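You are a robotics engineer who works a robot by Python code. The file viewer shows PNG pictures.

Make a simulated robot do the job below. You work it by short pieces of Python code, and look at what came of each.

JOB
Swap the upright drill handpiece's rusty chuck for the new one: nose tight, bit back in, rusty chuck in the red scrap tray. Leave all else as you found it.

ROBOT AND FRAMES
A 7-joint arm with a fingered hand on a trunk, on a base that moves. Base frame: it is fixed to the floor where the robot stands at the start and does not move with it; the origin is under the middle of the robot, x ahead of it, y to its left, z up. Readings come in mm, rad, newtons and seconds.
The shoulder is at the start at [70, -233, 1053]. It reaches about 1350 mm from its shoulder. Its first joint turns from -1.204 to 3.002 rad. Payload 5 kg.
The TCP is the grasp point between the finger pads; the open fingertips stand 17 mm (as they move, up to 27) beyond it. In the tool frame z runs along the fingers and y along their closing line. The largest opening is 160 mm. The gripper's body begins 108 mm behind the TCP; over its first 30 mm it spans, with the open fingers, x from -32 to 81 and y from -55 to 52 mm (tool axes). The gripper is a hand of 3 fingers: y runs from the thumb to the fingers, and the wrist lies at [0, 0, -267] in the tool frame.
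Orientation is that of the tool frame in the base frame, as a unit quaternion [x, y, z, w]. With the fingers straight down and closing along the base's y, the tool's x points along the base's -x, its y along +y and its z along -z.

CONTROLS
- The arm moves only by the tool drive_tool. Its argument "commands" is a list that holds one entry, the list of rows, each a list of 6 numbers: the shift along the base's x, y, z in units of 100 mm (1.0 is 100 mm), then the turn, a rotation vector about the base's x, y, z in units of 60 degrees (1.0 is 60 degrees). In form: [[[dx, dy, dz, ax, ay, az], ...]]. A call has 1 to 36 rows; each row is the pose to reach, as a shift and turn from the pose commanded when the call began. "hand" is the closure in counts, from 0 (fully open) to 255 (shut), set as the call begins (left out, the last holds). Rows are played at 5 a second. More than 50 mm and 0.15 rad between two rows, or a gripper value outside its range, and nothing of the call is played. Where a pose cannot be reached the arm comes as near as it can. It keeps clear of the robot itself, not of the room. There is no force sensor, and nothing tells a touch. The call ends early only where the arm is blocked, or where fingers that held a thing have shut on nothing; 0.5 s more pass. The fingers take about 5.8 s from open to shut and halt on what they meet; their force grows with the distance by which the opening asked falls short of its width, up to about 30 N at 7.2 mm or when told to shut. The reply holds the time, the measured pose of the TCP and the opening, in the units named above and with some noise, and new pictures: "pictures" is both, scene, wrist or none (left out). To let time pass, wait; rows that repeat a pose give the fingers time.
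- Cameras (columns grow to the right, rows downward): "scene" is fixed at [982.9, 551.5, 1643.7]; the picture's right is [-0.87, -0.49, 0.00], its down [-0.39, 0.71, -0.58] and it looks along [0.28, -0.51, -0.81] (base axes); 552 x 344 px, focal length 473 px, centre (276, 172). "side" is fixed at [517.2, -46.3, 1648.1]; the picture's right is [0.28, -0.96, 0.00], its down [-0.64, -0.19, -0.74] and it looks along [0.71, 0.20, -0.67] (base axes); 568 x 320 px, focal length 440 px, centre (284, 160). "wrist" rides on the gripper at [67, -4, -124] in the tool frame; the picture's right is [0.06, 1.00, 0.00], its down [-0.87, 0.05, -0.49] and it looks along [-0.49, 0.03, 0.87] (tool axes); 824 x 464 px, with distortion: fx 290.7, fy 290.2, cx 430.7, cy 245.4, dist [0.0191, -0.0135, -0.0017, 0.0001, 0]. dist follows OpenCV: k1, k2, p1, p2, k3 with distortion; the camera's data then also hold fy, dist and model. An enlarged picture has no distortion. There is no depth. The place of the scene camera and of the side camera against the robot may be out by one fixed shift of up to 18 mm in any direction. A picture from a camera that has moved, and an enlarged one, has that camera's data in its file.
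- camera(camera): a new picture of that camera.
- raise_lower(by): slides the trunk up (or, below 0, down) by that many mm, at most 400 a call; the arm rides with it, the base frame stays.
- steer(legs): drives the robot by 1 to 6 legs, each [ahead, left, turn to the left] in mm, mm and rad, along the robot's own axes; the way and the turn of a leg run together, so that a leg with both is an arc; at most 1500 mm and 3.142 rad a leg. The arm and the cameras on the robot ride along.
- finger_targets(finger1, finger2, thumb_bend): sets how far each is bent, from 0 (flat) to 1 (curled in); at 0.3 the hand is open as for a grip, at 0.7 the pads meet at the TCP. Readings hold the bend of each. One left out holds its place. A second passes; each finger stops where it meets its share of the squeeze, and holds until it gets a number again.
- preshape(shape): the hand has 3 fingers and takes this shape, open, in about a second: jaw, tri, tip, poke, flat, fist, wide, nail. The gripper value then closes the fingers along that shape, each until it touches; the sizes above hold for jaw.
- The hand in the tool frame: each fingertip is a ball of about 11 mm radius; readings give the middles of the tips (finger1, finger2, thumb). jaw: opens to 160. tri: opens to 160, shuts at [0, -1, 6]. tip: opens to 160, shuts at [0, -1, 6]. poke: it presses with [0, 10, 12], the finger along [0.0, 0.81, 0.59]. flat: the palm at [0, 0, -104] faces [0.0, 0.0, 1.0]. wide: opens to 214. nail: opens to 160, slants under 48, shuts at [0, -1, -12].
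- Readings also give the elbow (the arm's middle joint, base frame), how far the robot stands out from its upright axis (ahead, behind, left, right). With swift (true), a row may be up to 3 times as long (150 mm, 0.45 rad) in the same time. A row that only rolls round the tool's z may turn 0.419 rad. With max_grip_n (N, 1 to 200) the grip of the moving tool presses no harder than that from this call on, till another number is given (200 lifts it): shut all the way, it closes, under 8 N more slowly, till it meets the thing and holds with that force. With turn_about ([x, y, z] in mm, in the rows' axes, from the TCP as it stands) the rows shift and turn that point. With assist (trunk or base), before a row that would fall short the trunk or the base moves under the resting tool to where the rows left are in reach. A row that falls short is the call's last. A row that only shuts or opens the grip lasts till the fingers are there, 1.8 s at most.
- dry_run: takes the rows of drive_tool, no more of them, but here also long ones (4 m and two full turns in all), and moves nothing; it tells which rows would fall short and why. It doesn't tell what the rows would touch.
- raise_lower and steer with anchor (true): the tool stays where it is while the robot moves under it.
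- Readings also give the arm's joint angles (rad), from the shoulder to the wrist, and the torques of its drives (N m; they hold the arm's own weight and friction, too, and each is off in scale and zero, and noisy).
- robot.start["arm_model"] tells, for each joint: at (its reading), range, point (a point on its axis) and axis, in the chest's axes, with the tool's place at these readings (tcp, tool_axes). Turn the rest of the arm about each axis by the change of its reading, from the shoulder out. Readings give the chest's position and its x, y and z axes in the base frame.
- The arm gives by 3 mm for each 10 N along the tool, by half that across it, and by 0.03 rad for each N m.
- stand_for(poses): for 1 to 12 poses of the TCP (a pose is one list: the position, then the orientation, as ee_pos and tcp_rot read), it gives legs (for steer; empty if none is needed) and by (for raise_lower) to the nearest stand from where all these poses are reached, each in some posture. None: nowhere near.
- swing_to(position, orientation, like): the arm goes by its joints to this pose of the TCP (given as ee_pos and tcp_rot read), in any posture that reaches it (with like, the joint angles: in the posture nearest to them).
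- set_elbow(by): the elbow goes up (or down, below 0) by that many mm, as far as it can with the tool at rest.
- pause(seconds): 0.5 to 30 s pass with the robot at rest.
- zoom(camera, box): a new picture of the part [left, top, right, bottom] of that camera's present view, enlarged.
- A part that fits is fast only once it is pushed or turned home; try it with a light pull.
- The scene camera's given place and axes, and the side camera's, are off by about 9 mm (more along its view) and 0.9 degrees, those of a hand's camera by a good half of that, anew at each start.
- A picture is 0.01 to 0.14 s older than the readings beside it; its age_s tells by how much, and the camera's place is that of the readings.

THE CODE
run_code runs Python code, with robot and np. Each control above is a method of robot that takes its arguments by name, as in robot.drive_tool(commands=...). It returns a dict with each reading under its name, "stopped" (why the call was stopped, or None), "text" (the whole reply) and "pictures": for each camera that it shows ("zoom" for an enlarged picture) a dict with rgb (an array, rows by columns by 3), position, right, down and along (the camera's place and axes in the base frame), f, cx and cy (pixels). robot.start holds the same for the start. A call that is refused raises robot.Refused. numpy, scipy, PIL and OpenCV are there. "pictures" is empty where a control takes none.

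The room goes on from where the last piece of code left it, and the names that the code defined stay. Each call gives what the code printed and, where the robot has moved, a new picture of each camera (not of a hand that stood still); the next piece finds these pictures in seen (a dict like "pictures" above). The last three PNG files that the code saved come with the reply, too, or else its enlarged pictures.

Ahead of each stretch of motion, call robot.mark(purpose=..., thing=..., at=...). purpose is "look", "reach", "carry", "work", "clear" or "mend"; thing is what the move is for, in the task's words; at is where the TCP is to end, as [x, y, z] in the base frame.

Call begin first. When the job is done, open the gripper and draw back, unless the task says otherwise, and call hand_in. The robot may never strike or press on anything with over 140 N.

Request:
begin()

```text
The code runs in /workdir/runs/start0.
time_s: 0.0
ee_pos: [682.7, -124.7, 1128.9]
tcp_rot: [-0.001, 1.0, 0.001, -0.001]
grip_width: 159.7
shape: jaw
bend: [0.3, 0.3, 0.3]
fingertips: [[14.7, 89.5, 7.1], [-15.8, 89.7, 7.0], [-0.7, -91.6, 4.4]]
joint angles: [2.529, 0.454, -2.042, 1.752, -1.461, 0.82, 1.134]
joint torques: [44.48, -5.77, 14.34, -9.26, -0.04, -0.26, -0.45]
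elbow: [382.5, -449.7, 1469.5]
trunk travel left (down, up): [-443.0, 497.0]
robot x, y, heading: [-1.7, -1.3, -0.001]
stands out: [747.0, 280.0, 280.0, 547.0]
chest position: [5.0, -4.0, 1052.9]
chest axes: [[1.0, 0.0, -0.0038], [0.0, 1.0, 0.0031], [0.0038, -0.0031, 1.0]]
at 0 s; pictures: scene, wrist, side
```

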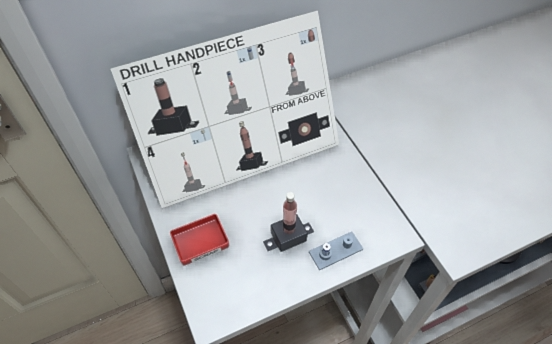

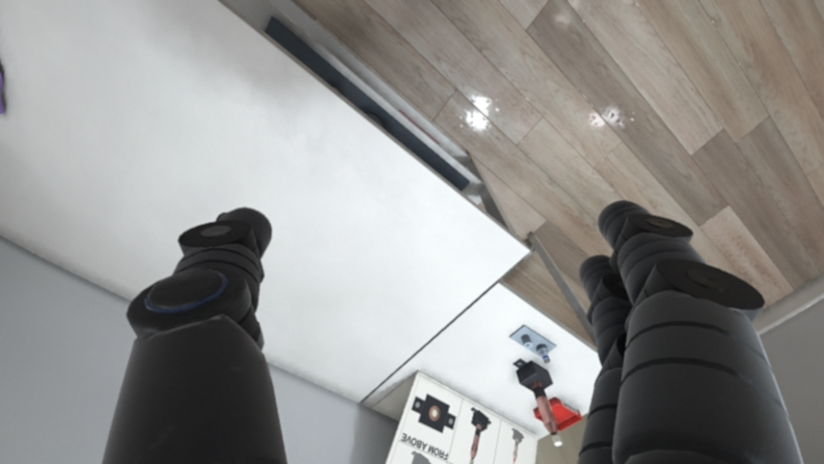

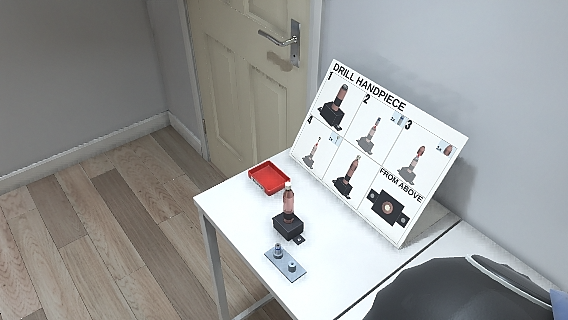

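```python
from PIL import Image
import json
print(robot.start.keys())
print(robot.start['arm_model'])
def sv(p,name,scale=1):
    im=Image.fromarray(np.asarray(p['rgb']).astype(np.uint8))
    if scale!=1: im=im.resize((int(im.width*scale),int(im.height*scale)),Image.LANCZOS)
    im.save(name)
z1=robot.zoom(camera='scene',box=[100,0,360,215])['pictures']['zoom']; sv(z1,'z1.png')
z2=robot.zoom(camera='scene',box=[250,180,380,280])['pictures']['zoom']; sv(z2,'z2.png')
z3=robot.zoom(camera='side',box=[230,170,350,290])['pictures']['zoom']; sv(z3,'z3.png')
for z in (z1,z2,z3): print({k:(v if k!='rgb' else v.shape) for k,v in z.items()})
```

```text
dict_keys(['stopped', 'text', 'time_s', 'ee_pos', 'tcp_rot', 'grip_width', 'shape', 'bend', 'fingertips', 'joint angles', 'joint torques', 'elbow', 'trunk travel left (down, up)', 'robot x, y, heading', 'stands out', 'chest position', 'chest axes', 'pictures', 'arm_model'])
{'at': [2.52846, 0.45431, -2.04134, 1.75318, -1.46102, 0.81978, 1.13534], 'range': [[-1.15192, 2.96706], [-0.40143, 2.56563], [-2.56563, 2.56563], [0.03491, 2.51327], [-1.46608, 1.46608], [-2.00713, 2.00713], [-3.00197, 3.00197]], 'point': [[66.0, -142.0, 1.2], [66.0, -230.0, 1.5], [152.6, -303.5, 125.9], [377.2, -445.0, 418.3], [609.3, -87.9, 413.9], [672.1, -117.3, 350.1], [672.5, -117.6, 295.1]], 'axis': [[0.0, -1.0, 0.0031], [0.8201, -0.0018, -0.5723], [0.5142, -0.4366, 0.7382], [-0.617, 0.4095, 0.672], [0.6137, -0.2842, 0.7367], [0.422, 0.9066, -0.0018], [0.0067, -0.0052, -1.0]], 'slides': [False, False, False, False, False, False, False], 'tcp': [673.9, -118.7, 83.4], 'tool_axes': [[-1.0, 0.0001, -0.0067], [0.0002, 1.0, -0.0052], [0.0067, -0.0052, -1.0]]}
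{'position': array([ 982.9,  551.5, 1643.7]), 'right': array([-0.8743, -0.4854,  0.    ]), 'down': array([-0.3949,  0.7114, -0.5813]), 'along': array([ 0.2822, -0.5082, -0.8137]), 'f': 756.1, 'cx': 349.6, 'cy': 275.2, 'age_s': 0.118, 'rgb': (344, 552, 3)}
{'position': array([ 982.9,  551.5, 1643.7]), 'right': array([-0.8743, -0.4854,  0.    ]), 'down': array([-0.3949,  0.7114, -0.5813]), 'along': array([ 0.2822, -0.5082, -0.8137]), 'f': 1625.6, 'cx': 141.8, 'cy': -27.5, 'age_s': 0.118, 'rgb': (344, 552, 3)}
{'position': array([ 517.2,  -46.3, 1648.1]), 'right': array([ 0.276 , -0.9611,  0.    ]), 'down': array([-0.6448, -0.1852, -0.7416]), 'along': array([ 0.7127,  0.2047, -0.6709]), 'f': 1172.3, 'cx': 268.0, 'cy': -26.7, 'age_s': 0.082, 'rgb': (320, 568, 3)}
at 0 s; pictures: z1.png, z2.png, z3.png
```

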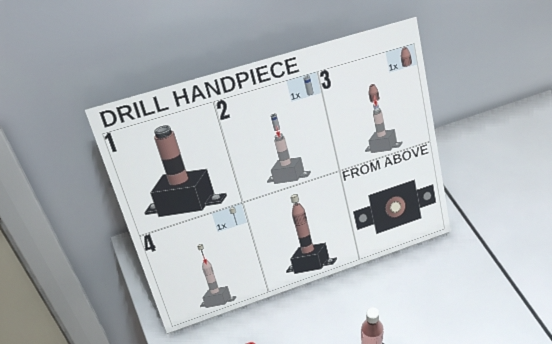

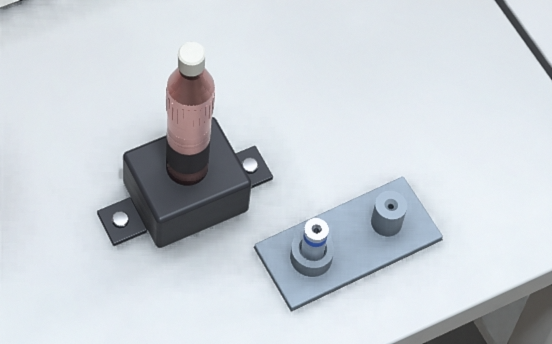

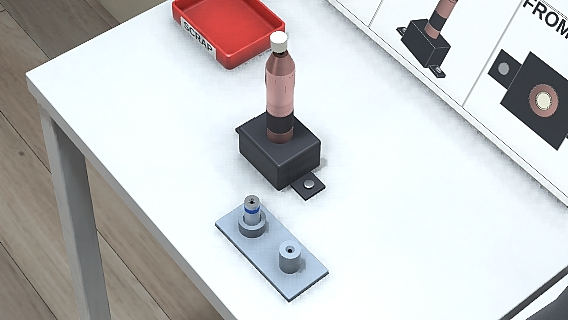

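```python
def zm(cam,box,name=None,scale=2):
    z=robot.zoom(camera=cam,box=box)['pictures']['zoom']
    if name: sv(z,name,scale)
    return z
zm('scene',[115,60,215,145],'z1.png');zm('scene',[195,40,295,125],'z2.png');zm('scene',[245,20,345,105],'z3.png')
```

```text
at 0 s; pictures: z1.png, z2.png, z3.png
```

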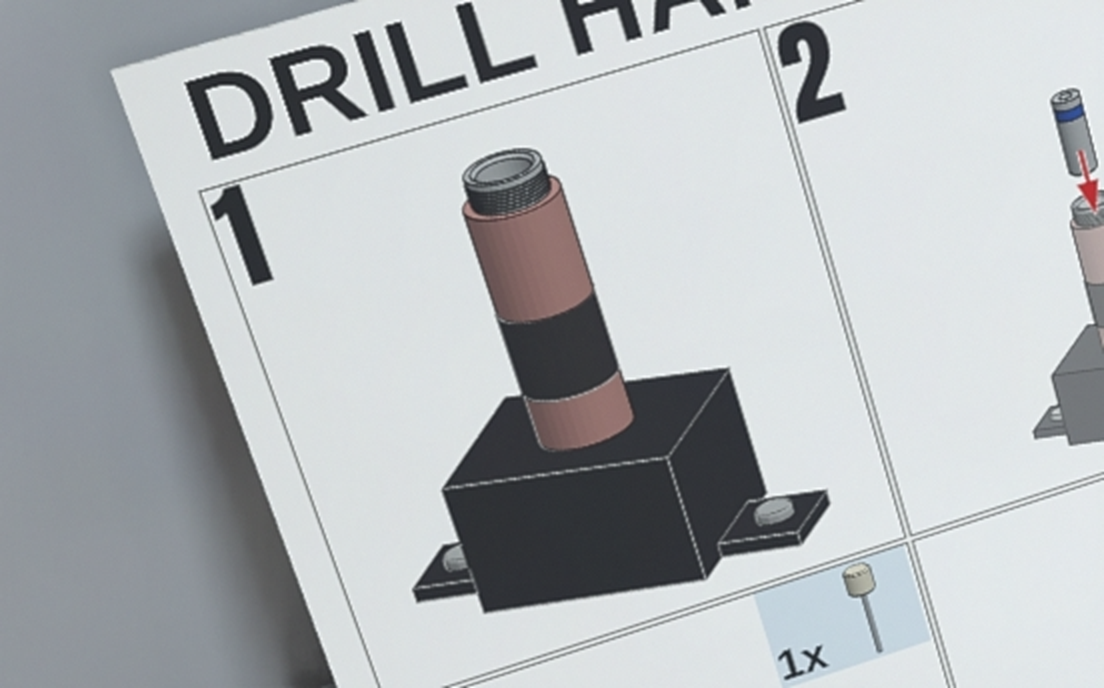

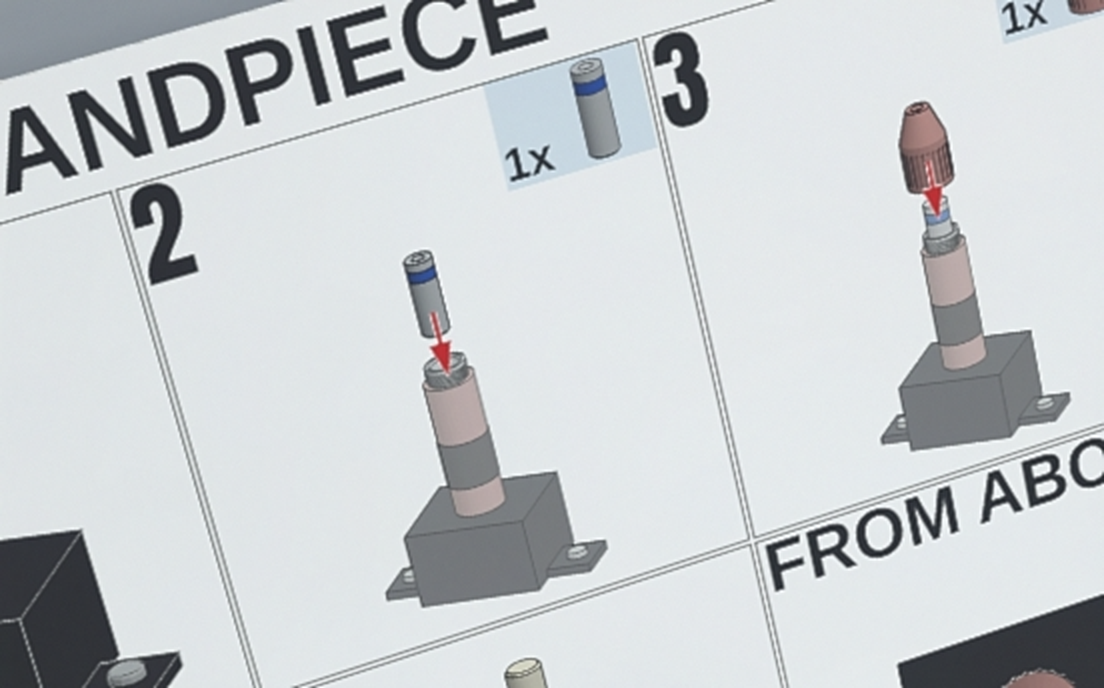

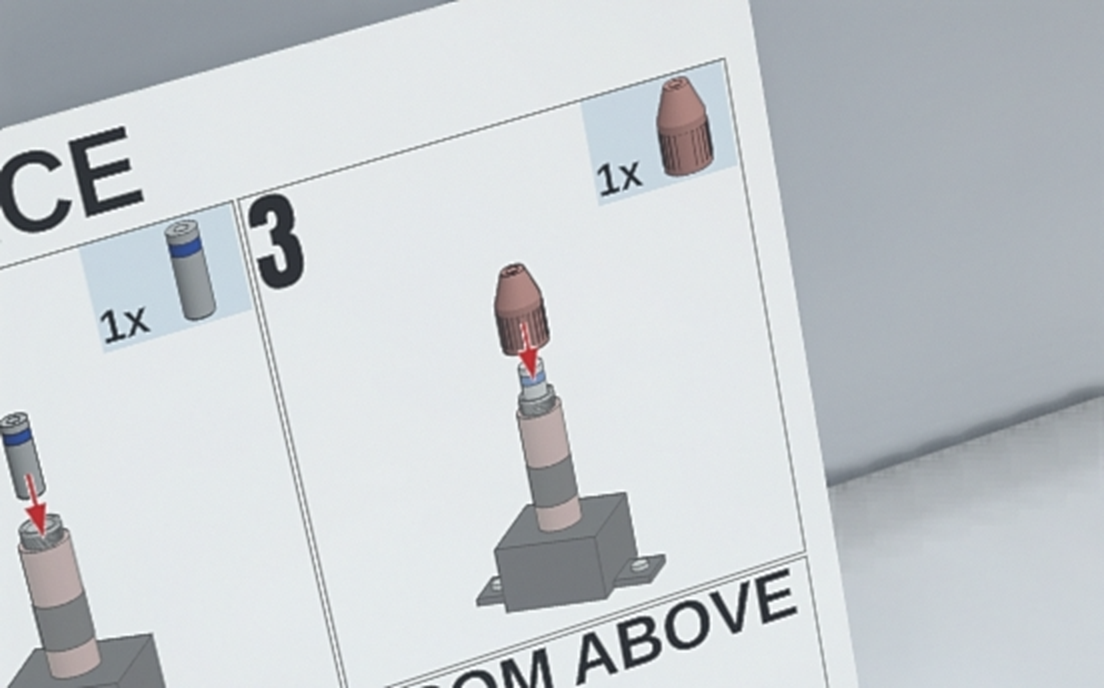

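```python
zm('scene',[145,115,285,205],'z1.png');A=zm('scene',[255,188,325,253],'z2.png');B=zm('side',[260,178,320,245],'z3.png')
```

```text
at 0 s; pictures: z1.png, z2.png, z3.png
```

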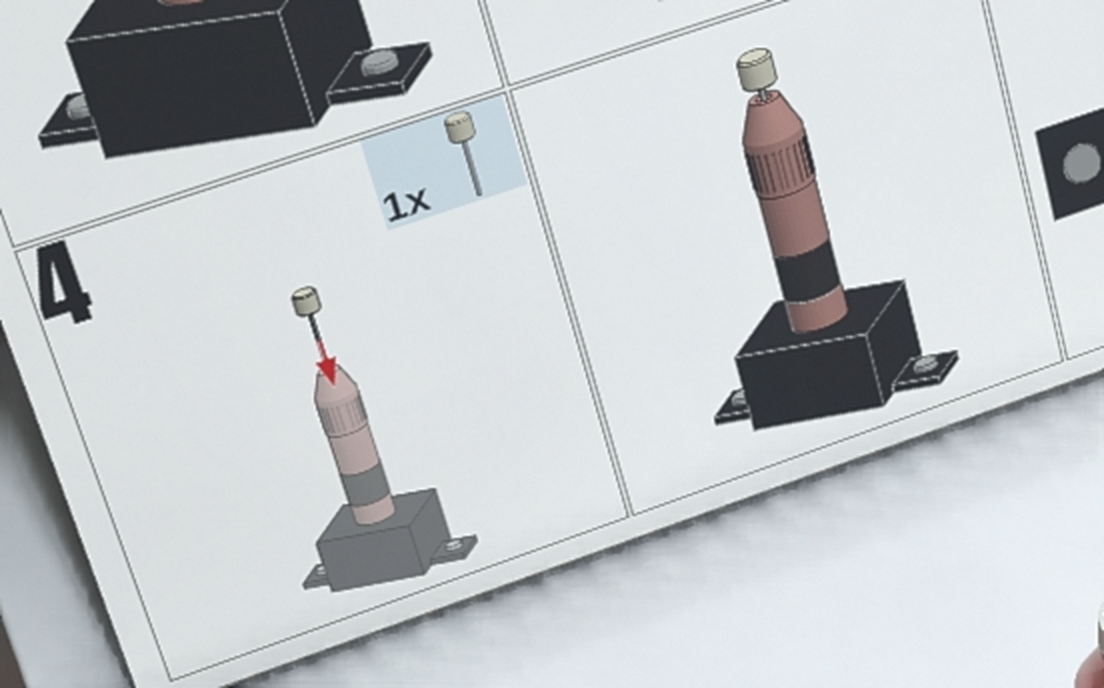

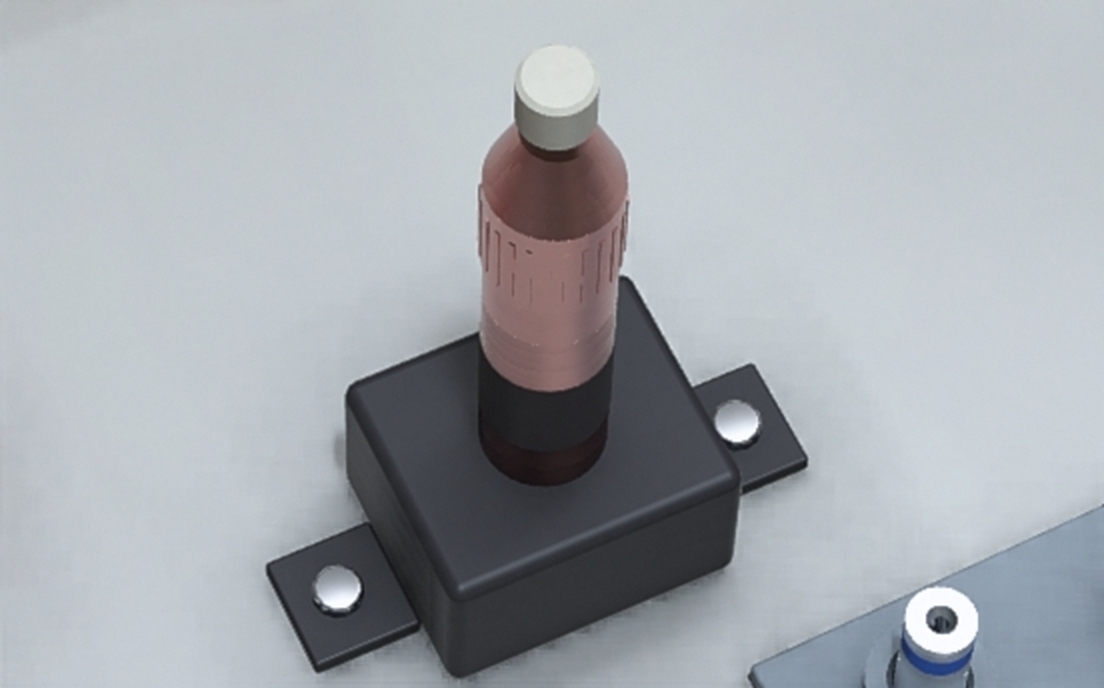

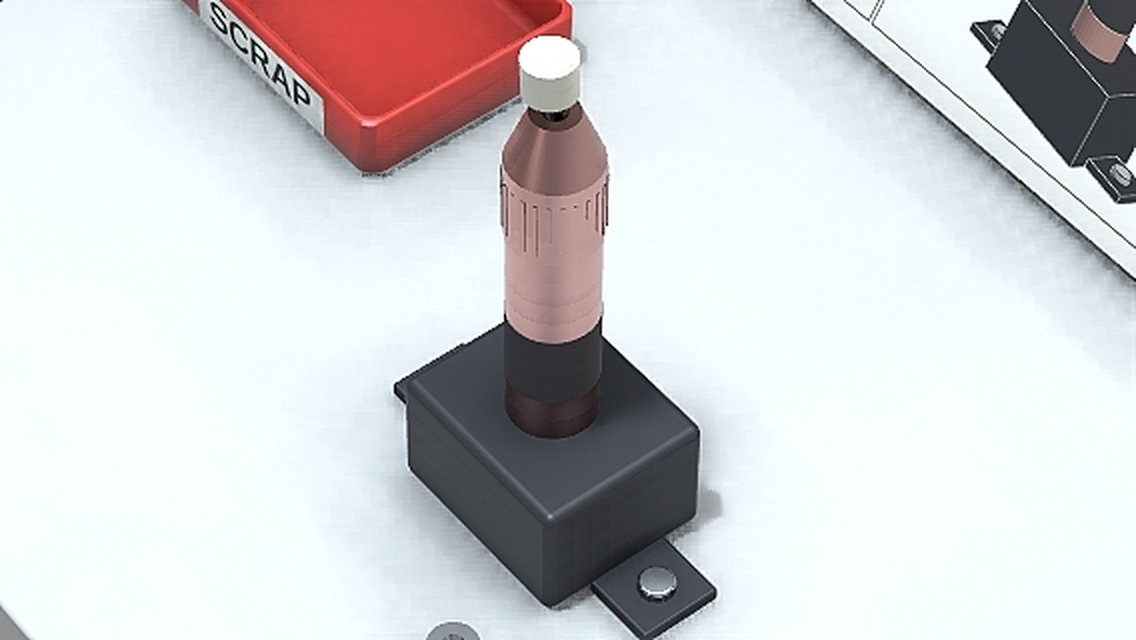

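```python
C=zm('scene',[300,222,370,275],'z1.png');D=zm('side',[255,232,318,288],'z2.png');E=zm('wrist',[470,310,620,460],'z3.png')
for z in (A,B,C,D,E): print({k:(v if k!='rgb' else v.shape) for k,v in z.items()})
```

```text
{'position': array([ 982.9,  551.5, 1643.7]), 'right': array([-0.8743, -0.4854,  0.    ]), 'down': array([-0.3949,  0.7114, -0.5813]), 'along': array([ 0.2822, -0.5082, -0.8137]), 'f': 2501.0, 'cx': 201.9, 'cy': -84.7, 'age_s': 0.118, 'rgb': (344, 552, 3)}
{'position': array([ 517.2,  -46.3, 1648.1]), 'right': array([ 0.276 , -0.9611,  0.    ]), 'down': array([-0.6448, -0.1852, -0.7416]), 'along': array([ 0.7127,  0.2047, -0.6709]), 'f': 2099.6, 'cx': 255.3, 'cy': -86.0, 'age_s': 0.082, 'rgb': (320, 568, 3)}
{'position': array([ 982.9,  551.5, 1643.7]), 'right': array([-0.8743, -0.4854,  0.    ]), 'down': array([-0.3949,  0.7114, -0.5813]), 'along': array([ 0.2822, -0.5082, -0.8137]), 'f': 3067.2, 'cx': -106.9, 'cy': -324.5, 'age_s': 0.118, 'rgb': (344, 552, 3)}
{'position': array([ 517.2,  -46.3, 1648.1]), 'right': array([ 0.276 , -0.9611,  0.    ]), 'down': array([-0.6448, -0.1852, -0.7416]), 'along': array([ 0.7127,  0.2047, -0.6709]), 'f': 2512.0, 'cx': 269.7, 'cy': -411.4, 'age_s': 0.082, 'rgb': (320, 568, 3)}
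{'position': array([ 616.6, -129.4, 1255.2]), 'right': array([-0.0616,  0.9981,  0.0028]), 'down': array([0.8697, 0.0523, 0.4908]), 'along': array([ 0.4897,  0.0326, -0.8713]), 'f': 890.1, 'cx': 63.1, 'cy': -197.8, 'age_s': 0.044, 'rgb': (460, 824, 3)}
at 0 s; pictures: z1.png, z2.png, z3.png
```

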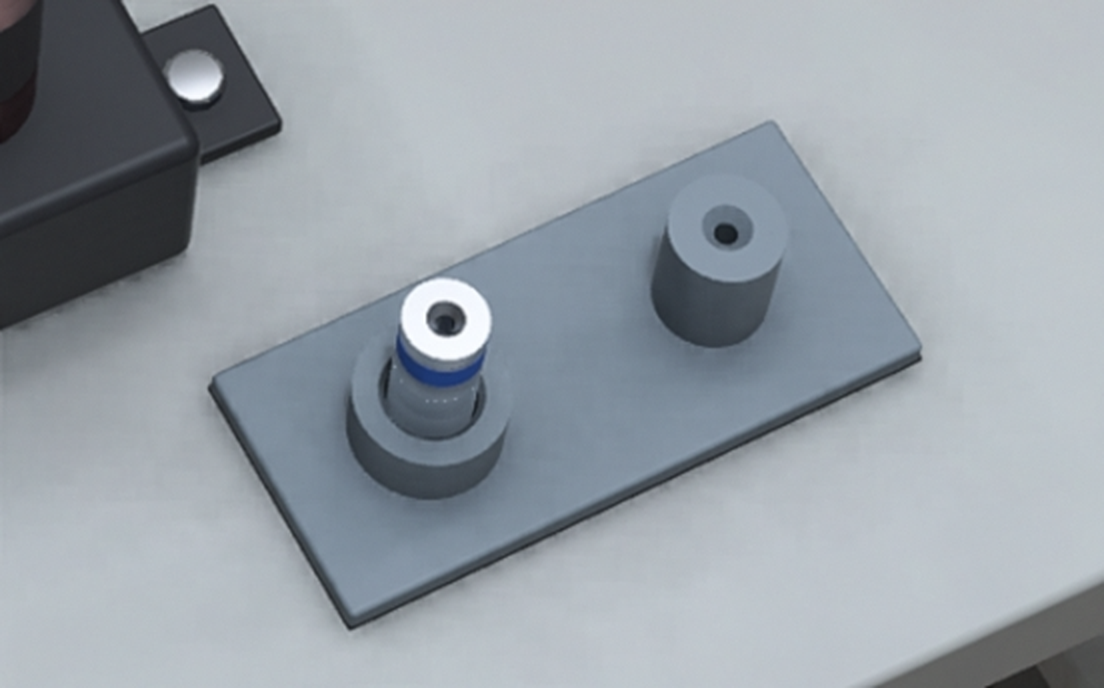

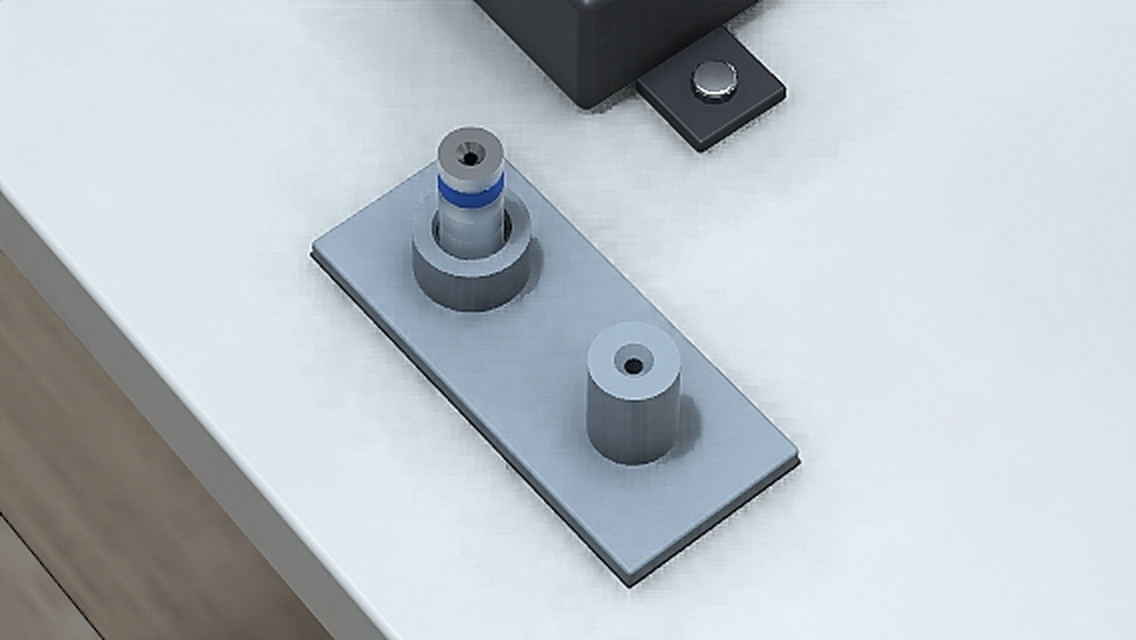

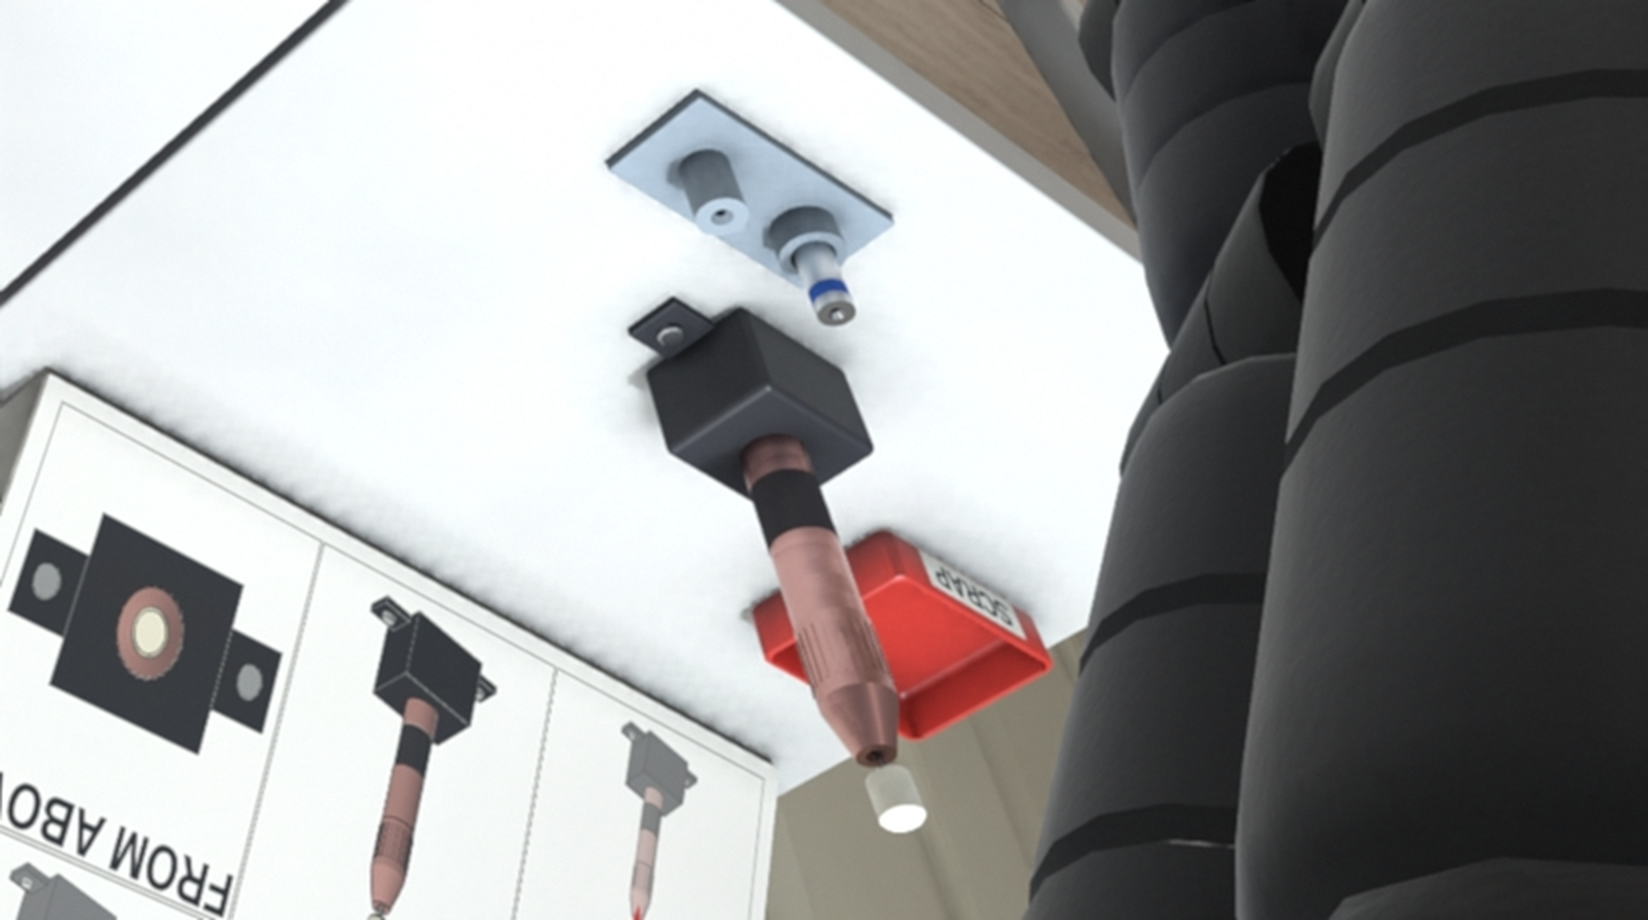

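```python
np.set_printoptions(precision=2,suppress=True,linewidth=150)
def ray(p,u,v,s=2):
    u=u/s; v=v/s
    d=np.array(p['along'])+np.array(p['right'])*(u-p['cx'])/p['f']+np.array(p['down'])*(v-p['cy'])/p['f']
    return np.array(p['position'],float), d/np.linalg.norm(d)
def tri(rays):
    M=np.zeros((3,3));b=np.zeros(3)
    for o,d in rays:
        P=np.eye(3)-np.outer(d,d);M+=P;b+=P@o
    x=np.linalg.solve(M,b)
    return x,np.array([np.linalg.norm(np.cross(x-o,d)) for o,d in rays])
def proj(p,X,s=2):
    d=np.array(X,float)-np.array(p['position']);z=d@np.array(p['along'])
    return np.stack([p['cx']+p['f']*(d@np.array(p['right']))/z,p['cy']+p['f']*(d@np.array(p['down']))/z],-1)*s
def onz(r,z):
    o,d=r;return o+d*(z-o[2])/d[2]
F={'bittop':[(A,557,77),(B,549,57),(E,902,817)],
'chucktop':[(C,446,319),(D,470,153),(E,836,313)],
'standtop':[(C,727,227),(D,634,360),(E,722,215)],
'bolt':[(C,195,74),(D,714,77),(E,670,337)],
'plateA':[(C,773,121),(D,799,452),(E,607,164)],
'plateB':[(C,921,347),(D,630,574),(E,698,94)],
'plateC':[(C,352,617),(D,312,245),(E,892,220)],
}
for k,v in F.items():
    rs=[ray(*a) for a in v]
    print(k,'all',*tri(rs),'| sc+sd',*tri(rs[:2]),'| sc+w',*tri([rs[0],rs[2]]),'| sd+w',*tri(rs[1:]))
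```

```text
bittop all [1180.59  142.4   957.8 ] [10.9   8.19  9.88] | sc+sd [1184.2   140.41  942.99] [6.15 6.15] | sc+w [1180.52  147.72  961.48] [9.09 9.09] | sd+w [1154.37  127.43  981.95] [0.38 0.38]
chucktop all [1100.    143.12  839.91] [10.58  8.97 10.16] | sc+sd [1101.62  140.86  823.57] [6.12 6.12] | sc+w [1100.48  148.59  844.23] [8.83 8.83] | sd+w [1071.86  125.39  875.35] [1.42 1.42]
standtop all [1071.9   101.75  825.11] [10.51  9.02 10.02] | sc+sd [1072.99   98.81  808.94] [6.2 6.2] | sc+w [1072.44  107.37  829.32] [8.7 8.7] | sd+w [1043.2    85.58  863.92] [1.15 1.15]
bolt all [1156.78  107.2   806.36] [10.64  9.02 10.24] | sc+sd [1159.53  104.3   789.07] [6.06 6.06] | sc+w [1156.85  112.67  810.84] [8.93 8.93] | sd+w [1123.74   91.07  845.56] [0.78 0.78]
plateA all [1075.62   68.81  801.37] [10.41  8.8   9.66] | sc+sd [1076.69   65.49  785.56] [6.29 6.29] | sc+w [1075.91   74.37  805.46] [8.54 8.54] | sd+w [1045.96   54.54  842.61] [0.68 0.68]
plateB all [1040.54   93.59  801.23] [10.41  8.89  9.93] | sc+sd [1040.84   90.65  785.45] [6.24 6.24] | sc+w [1041.16   99.11  805.42] [8.65 8.65] | sd+w [1012.83   77.52  842.78] [1.49 1.49]
plateC all [1096.3   175.86  802.14] [9.95 8.93 9.79] | sc+sd [1097.74  173.97  785.72] [5.82 5.82] | sc+w [1096.78  181.06  806.65] [8.27 8.27] | sd+w [1068.7   156.61  839.07] [1.76 1.76]
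at 0 s; pictures: none, as the robot has not moved
```

```python
import cv2
from scipy.spatial.transform import Rotation as Rot
S=robot.start['pictures']
print({k:{a:b for a,b in v.items() if a!='rgb'} for k,v in S.items()})
for nm,(u,v) in {'small front right':(424,245),'small front left?':(215,343),'left edge':(192,343),'back left':(128,148),'big corner':(452,280),'big edge':(551,236),'board bl':(162,208),'board br':(340,144),'tray':(200,243)}.items():
    print(nm,onz(ray(S['scene'],u,v,1),800))
for nm,(u,v) in {'small front left':(194,197),'front edge':(295,319),'board bl':(290,152),'board br':(398,248),'tray':(269,180)}.items():
    print('side',nm,onz(ray(S['side'],u,v,1),800))
for nm,(u,v) in {'big corner':(530,250),'big edge':(220,0),'small corner':(499,283),'big back':(0,236)}.items():
    print('wrist',nm,onz(ray(S['wrist'],u,v,1),800))
print(tri([ray(S['scene'],111,68,1),ray(S['side'],331,59,1)]),tri([ray(S['scene'],318,11,1),ray(S['side'],469,137,1)]))
def qyaw(a):
    return (Rot.from_euler('z',a,degrees=True)*Rot.from_quat([0,1,0,0])).as_quat()
poses=[[1178,142,z]+list(qyaw(a)) for z in (920,1060) for a in (-35,90,-150)]+[[1072,102,850]+list(qyaw(-35)),[1100,143,830]+list(qyaw(-35)),[1290,250,830]+list(qyaw(-35))]
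print(robot.stand_for(poses=poses)['text'])
```

```text
{'scene': {'position': array([ 982.9,  551.5, 1643.7]), 'right': array([-0.87, -0.49,  0.  ]), 'down': array([-0.39,  0.71, -0.58]), 'along': array([ 0.28, -0.51, -0.81]), 'f': 472.6, 'cx': 276.0, 'cy': 172.0, 'age_s': 0.118}, 'wrist': {'position': array([ 616.6, -129.4, 1255.2]), 'right': array([-0.06,  1.  ,  0.  ]), 'down': array([0.87, 0.05, 0.49]), 'along': array([ 0.49,  0.03, -0.87]), 'f': 290.7, 'cx': 430.7, 'cy': 245.4, 'fy': 290.2, 'dist': array([ 0.02, -0.01, -0.  ,  0.  ,  0.  ]), 'model': 'radial', 'age_s': 0.044}, 'side': {'position': array([ 517.2,  -46.3, 1648.1]), 'right': array([ 0.28, -0.96,  0.  ]), 'down': array([-0.64, -0.19, -0.74]), 'along': array([ 0.71,  0.2 , -0.67]), 'f': 439.6, 'cx': 284.0, 'cy': 160.0, 'age_s': 0.082}}
small front right [933.79  37.6  800.  ]
small front left? [1190.66  396.49  800.  ]
left edge [1225.71  415.95  800.  ]
back left [1602.67  129.4   800.  ]
big corner [863.78  82.3  800.  ]
big edge [ 718.17 -104.9   800.  ]
board bl [1438.21  220.19  800.  ]
board br [1185.58 -115.53  800.  ]
tray [1323.24  248.8   800.  ]
side small front left [1213.34  399.98  800.  ]
side front edge [956.44  56.35 800.  ]
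side board bl [1456.63  205.2   800.  ]
side board br [1195.38 -130.78  800.  ]
side tray [1328.36  229.41  800.  ]
wrist big corner [871.18  68.16 800.  ]
wrist big edge [ 545.96 -389.22  800.  ]
wrist small corner [948.04  25.05 800.  ]
wrist big back [ 898.94 -868.83  800.  ]
(array([1563.65,  124.89, 1056.8 ]), array([2.88, 2.88])) (array([1314.88, -219.7 , 1054.34]), array([8.14, 8.14]))
legs: [[450.0, 75.0, 0.0]]
by: 0.0
at 0 s; pictures: scene, wrist, side
```

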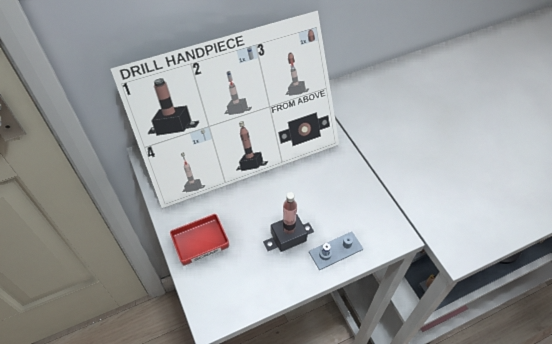

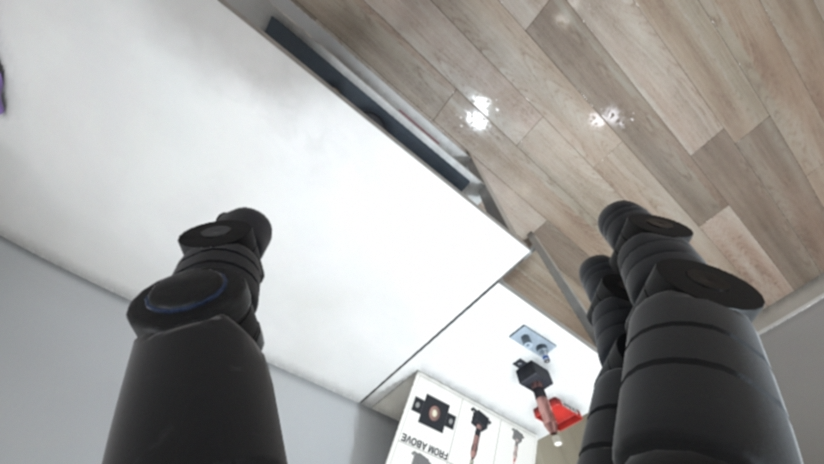

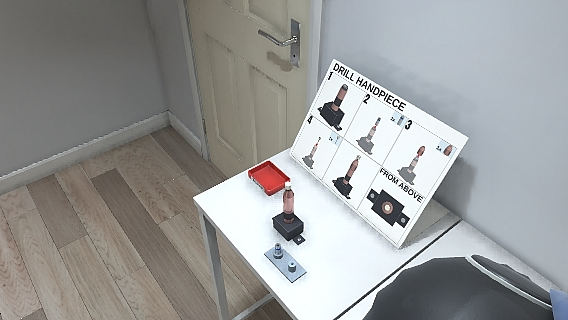

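```python
AM=robot.start['arm_model']
q0=np.array(AM['at']);rng=np.array(AM['range']);PT=np.array(AM['point']);AX=np.array(AM['axis']);AX/=np.linalg.norm(AX,axis=1)[:,None]
def fk(q):
    R=np.eye(3);t=np.zeros(3);pts=[];axs=[]
    for i in range(7):
        pts.append(R@PT[i]+t);axs.append(R@AX[i])
        Ri=Rot.from_rotvec(AX[i]*(q[i]-q0[i])).as_matrix()
        t=R@(PT[i]-Ri@PT[i])+t;R=R@Ri
    return R@np.array(AM['tcp'])+t,R@np.array(AM['tool_axes']).T,np.array(pts),np.array(axs)
p,R,pts,axs=fk(np.zeros(7));print(p);print(R);print(pts);print(axs)
from scipy.optimize import least_squares
def Rdown(alpha): # tool x azimuth alpha (deg)
    return (Rot.from_euler('z',alpha-180,degrees=True)*Rot.from_quat([0,1,0,0])).as_matrix()
def ik(P,Rt,base,zc=1053,qref=None,w=None):
    Rb=Rot.from_euler('z',base[2]).as_matrix();o=np.array([base[0],base[1],zc])+Rb@np.array([6,-3,0])
    if qref is None: qref=q0
    if w is None: w=np.array([1,1,1,1,1,1,0.01])
    def f(q):
        p,R,_,_=fk(q)
        return np.r_[(Rb@p+o-P),300*Rot.from_matrix(Rb@R@Rt.T).as_rotvec(),w*(q-qref)]
    s=least_squares(f,np.clip(qref,rng[:,0]+.01,rng[:,1]-.01),bounds=(rng[:,0],rng[:,1]))
    p,R,pts,_=fk(s.x)
    return s.x,np.linalg.norm(s.fun[:6]),pts@Rb.T+o
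def segd(a,b,c,d):
    s=np.linspace(0,1,40)[:,None]
    X=a+(b-a)*s;Y=c+(d-c)*s
    return np.linalg.norm(X[:,None]-Y[None],axis=2).min()
H=np.array([1178,142,930.])
for base in [(450,150,0),(500,250,0),(550,400,0),(600,500,0),(600,600,-0.3),(650,650,-0.5),(750,700,-0.65),(800,800,-0.65)]:
  for zc in (1053,1250,1400):
    q,e,pts=ik(H,Rdown(200),base,zc)
    q2,e2,_=ik(np.array([1325,240,840.]),Rdown(200),base,zc,q)
    cl=[min(segd(pts[3],pts[5],H,S[c]['position']),segd(pts[1],pts[3],H,S[c]['position'])) for c in ('scene','side')]
    print(base,zc,q,round(e,1),round(e2,1),'elbow',pts[3].round(),np.round(cl))
```

```text
[   71.17  -234.18 -1345.3 ]
[[-0.  1.  0.]
 [ 1.  0. -0.]
 [-0.  0. -1.]]
[[   66.    -142.       1.2 ]
 [   66.02  -230.       1.45]
 [   66.71  -230.48  -167.  ]
 [  105.87  -231.68  -559.98]
 [   69.74  -233.08  -984.36]
 [   70.19  -233.35 -1078.59]
 [   70.37  -233.53 -1133.59]]
[[ 0. -1.  0.]
 [-1. -0. -0.]
 [ 0. -0. -1.]
 [ 0. -1.  0.]
 [-1. -0. -0.]
 [ 0. -1.  0.]
 [ 0. -0. -1.]]
(450, 150, 0) 1053 [ 2.24  0.32 -2.03  1.79 -1.21  0.57  1.07] 0.0 0.0 elbow [ 957. -226. 1381.] [143. 175.]
(450, 150, 0) 1250 [ 2.01  0.3  -2.12  1.83 -1.07  0.31  1.14] 0.0 0.0 elbow [1023. -219. 1469.] [143. 170.]
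(450, 150, 0) 1400 [ 1.82  0.26 -2.2   1.77 -0.98  0.14  1.12] 0.0 0.0 elbow [1060. -200. 1520.] [143. 122.]
(500, 250, 0) 1053 [ 2.3   0.51 -2.06  1.98 -1.23  0.54  1.06] 0.0 0.0 elbow [ 960. -227. 1381.] [143. 175.]
(500, 250, 0) 1250 [ 2.05  0.49 -2.15  2.02 -1.08  0.24  1.12] 0.0 0.0 elbow [1033. -219. 1472.] [143. 108.]
(500, 250, 0) 1400 [ 1.85  0.45 -2.23  1.95 -0.98  0.05  1.08] 0.0 0.0 elbow [1077. -200. 1525.] [143.  45.]
(550, 400, 0) 1053 [ 2.4   0.78 -2.15  2.12 -1.31  0.51  0.89] 0.0 0.0 elbow [ 920. -203. 1356.] [143. 124.]
(550, 400, 0) 1250 [ 2.14  0.77 -2.25  2.17 -1.13  0.18  0.95] 0.0 0.0 elbow [ 990. -204. 1460.] [143.  28.]
(550, 400, 0) 1400 [ 1.91  0.73 -2.33  2.1  -0.99 -0.03  0.91] 0.0 0.0 elbow [1042. -187. 1524.] [143.  53.]
(600, 500, 0) 1053 [ 2.51  0.98 -2.22  2.2  -1.43  0.49  0.74] 0.0 0.0 elbow [ 890. -181. 1315.] [143. 101.]
(600, 500, 0) 1250 [ 2.23  1.   -2.34  2.25 -1.21  0.15  0.8 ] 0.0 0.0 elbow [ 947. -189. 1433.] [143.  10.]
(600, 500, 0) 1400 [ 1.97  0.95 -2.41  2.17 -1.02 -0.08  0.75] 0.0 0.0 elbow [1002. -175. 1514.] [143. 101.]
(600, 600, -0.3) 1053 [ 2.37  0.73 -2.18  1.98 -1.31  0.51  0.49] 0.0 0.0 elbow [ 805.  -73. 1356.] [143.  59.]
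(600, 600, -0.3) 1250 [ 2.11  0.74 -2.26  2.03 -1.12  0.23  0.55] 0.0 0.0 elbow [ 863.  -96. 1459.] [143.  30.]
(600, 600, -0.3) 1400 [ 1.9   0.7  -2.32  1.96 -0.98  0.04  0.53] 0.0 0.0 elbow [ 912.  -96. 1524.] [143. 106.]
(650, 650, -0.5) 1053 [ 2.32  0.61 -2.13  1.93 -1.27  0.53  0.38] 0.0 0.0 elbow [ 780.  -21. 1368.] [143.  30.]
(650, 650, -0.5) 1250 [ 2.07  0.61 -2.21  1.98 -1.1   0.25  0.45] 0.0 0.0 elbow [ 837.  -53. 1465.] [143.  50.]
(650, 650, -0.5) 1400 [ 1.87  0.57 -2.28  1.91 -0.98  0.07  0.42] 0.0 0.0 elbow [ 884.  -60. 1524.] [143. 119.]
(750, 700, -0.65) 1053 [ 2.33  0.62 -2.12  2.   -1.26  0.52  0.29] 0.0 0.0 elbow [ 768.   16. 1370.] [143.  11.]
(750, 700, -0.65) 1250 [ 2.08  0.62 -2.21  2.05 -1.1   0.23  0.35] 0.0 0.0 elbow [ 824.  -24. 1467.] [143.  70.]
(750, 700, -0.65) 1400 [ 1.87  0.58 -2.28  1.98 -0.98  0.04  0.32] 0.0 0.0 elbow [ 871.  -39. 1525.] [143. 138.]
(800, 800, -0.65) 1053 [ 2.37  0.75 -2.21  1.94 -1.33  0.51  0.07] 0.0 0.0 elbow [ 750.   93. 1350.] [143.  61.]
(800, 800, -0.65) 1250 [ 2.12  0.77 -2.28  1.99 -1.13  0.23  0.14] 0.0 0.0 elbow [ 792.   52. 1455.] [143.  79.]
(800, 800, -0.65) 1400 [ 1.9   0.73 -2.34  1.93 -0.99  0.06  0.12] 0.0 0.0 elbow [ 836.   35. 1523.] [143. 149.]
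at 0 s; pictures: none, as the robot has not moved
```

```python
robot.mark(purpose='reach',thing='bit',at=[1158,125,1129])
r=robot.steer(legs=[[475,250,0]])
print(r['text'])
```

```text
time_s: 3.4
ee_pos: [1148.7, 128.1, 1129.7]
tcp_rot: [-0.001, 1.0, 0.001, -0.001]
grip_width: 159.7
shape: jaw
bend: [0.3, 0.3, 0.3]
fingertips: [[14.7, 89.5, 7.1], [-15.8, 89.7, 7.0], [-0.7, -91.6, 4.4]]
joint angles: [2.529, 0.457, -2.04, 1.754, -1.461, 0.82, 1.136]
joint torques: [42.27, -6.79, 14.27, -10.02, 0.05, -0.44, -0.66]
elbow: [852.8, -195.8, 1468.0]
trunk travel left (down, up): [-443.0, 497.0]
robot x, y, heading: [467.2, 249.4, 0.005]
stands out: [746.0, 280.0, 280.0, 548.0]
chest position: [470.7, 248.9, 1053.7]
chest axes: [[1.0, 0.004, -0.0034], [-0.0039, 1.0, 0.0033], [0.0035, -0.0033, 1.0]]
at 3 s; pictures: scene, wrist, side
```

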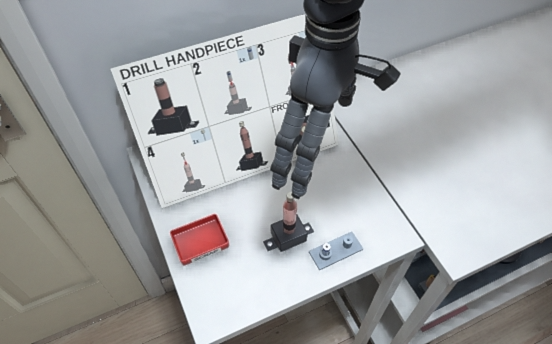

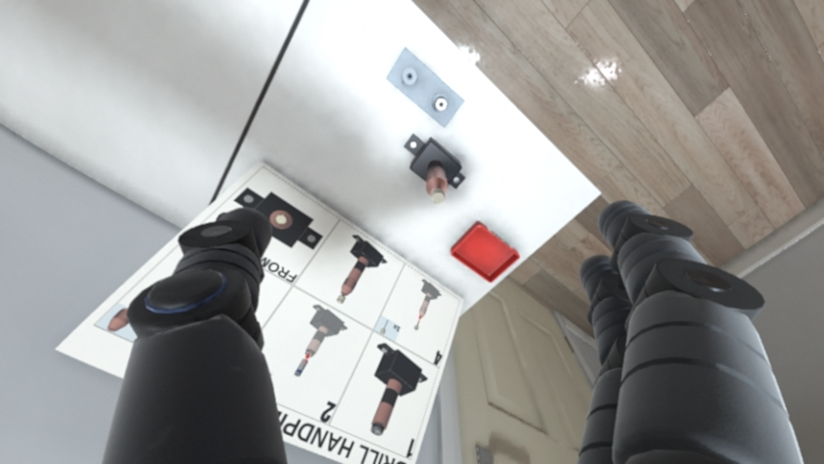

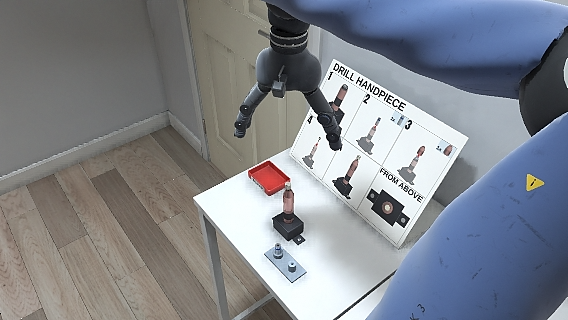

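```python
r1=r
rr=robot.zoom(camera='wrist',box=[380,40,480,130]);print(rr['text']);W1=rr['pictures']['zoom'];sv(W1,'z1.png',2)
rr=robot.zoom(camera='wrist',box=[385,125,485,210]);print(rr['text']);W2=rr['pictures']['zoom'];sv(W2,'z2.png',2)
G1=zm('side',[225,80,355,160],'z3.png')
for z in (W1,W2): print({k:(np.array(v).tolist() if k!='rgb' else v.shape) for k,v in z.items()})
```

```text
5.18 times; it has an f, cx and cy of its own
5.43 times; it has an f, cx and cy of its own
{'position': [1082.7, 124.7, 1254.0], 'right': [-0.0662, 0.9978, 0.0023], 'down': [0.8696, 0.0565, 0.4905], 'along': [0.4893, 0.0345, -0.8715], 'f': 1505.9, 'cx': 415.7, 'cy': 1055.5, 'age_s': 0.036, 'rgb': (460, 824, 3)}
{'position': [1082.7, 124.7, 1254.0], 'right': [-0.0662, 0.9978, 0.0023], 'down': [0.8696, 0.0565, 0.4905], 'along': [0.4893, 0.0345, -0.8715], 'f': 1579.1, 'cx': 388.5, 'cy': 652.1, 'age_s': 0.036, 'rgb': (460, 824, 3)}
at 3 s; pictures: z1.png, z2.png, z3.png
```

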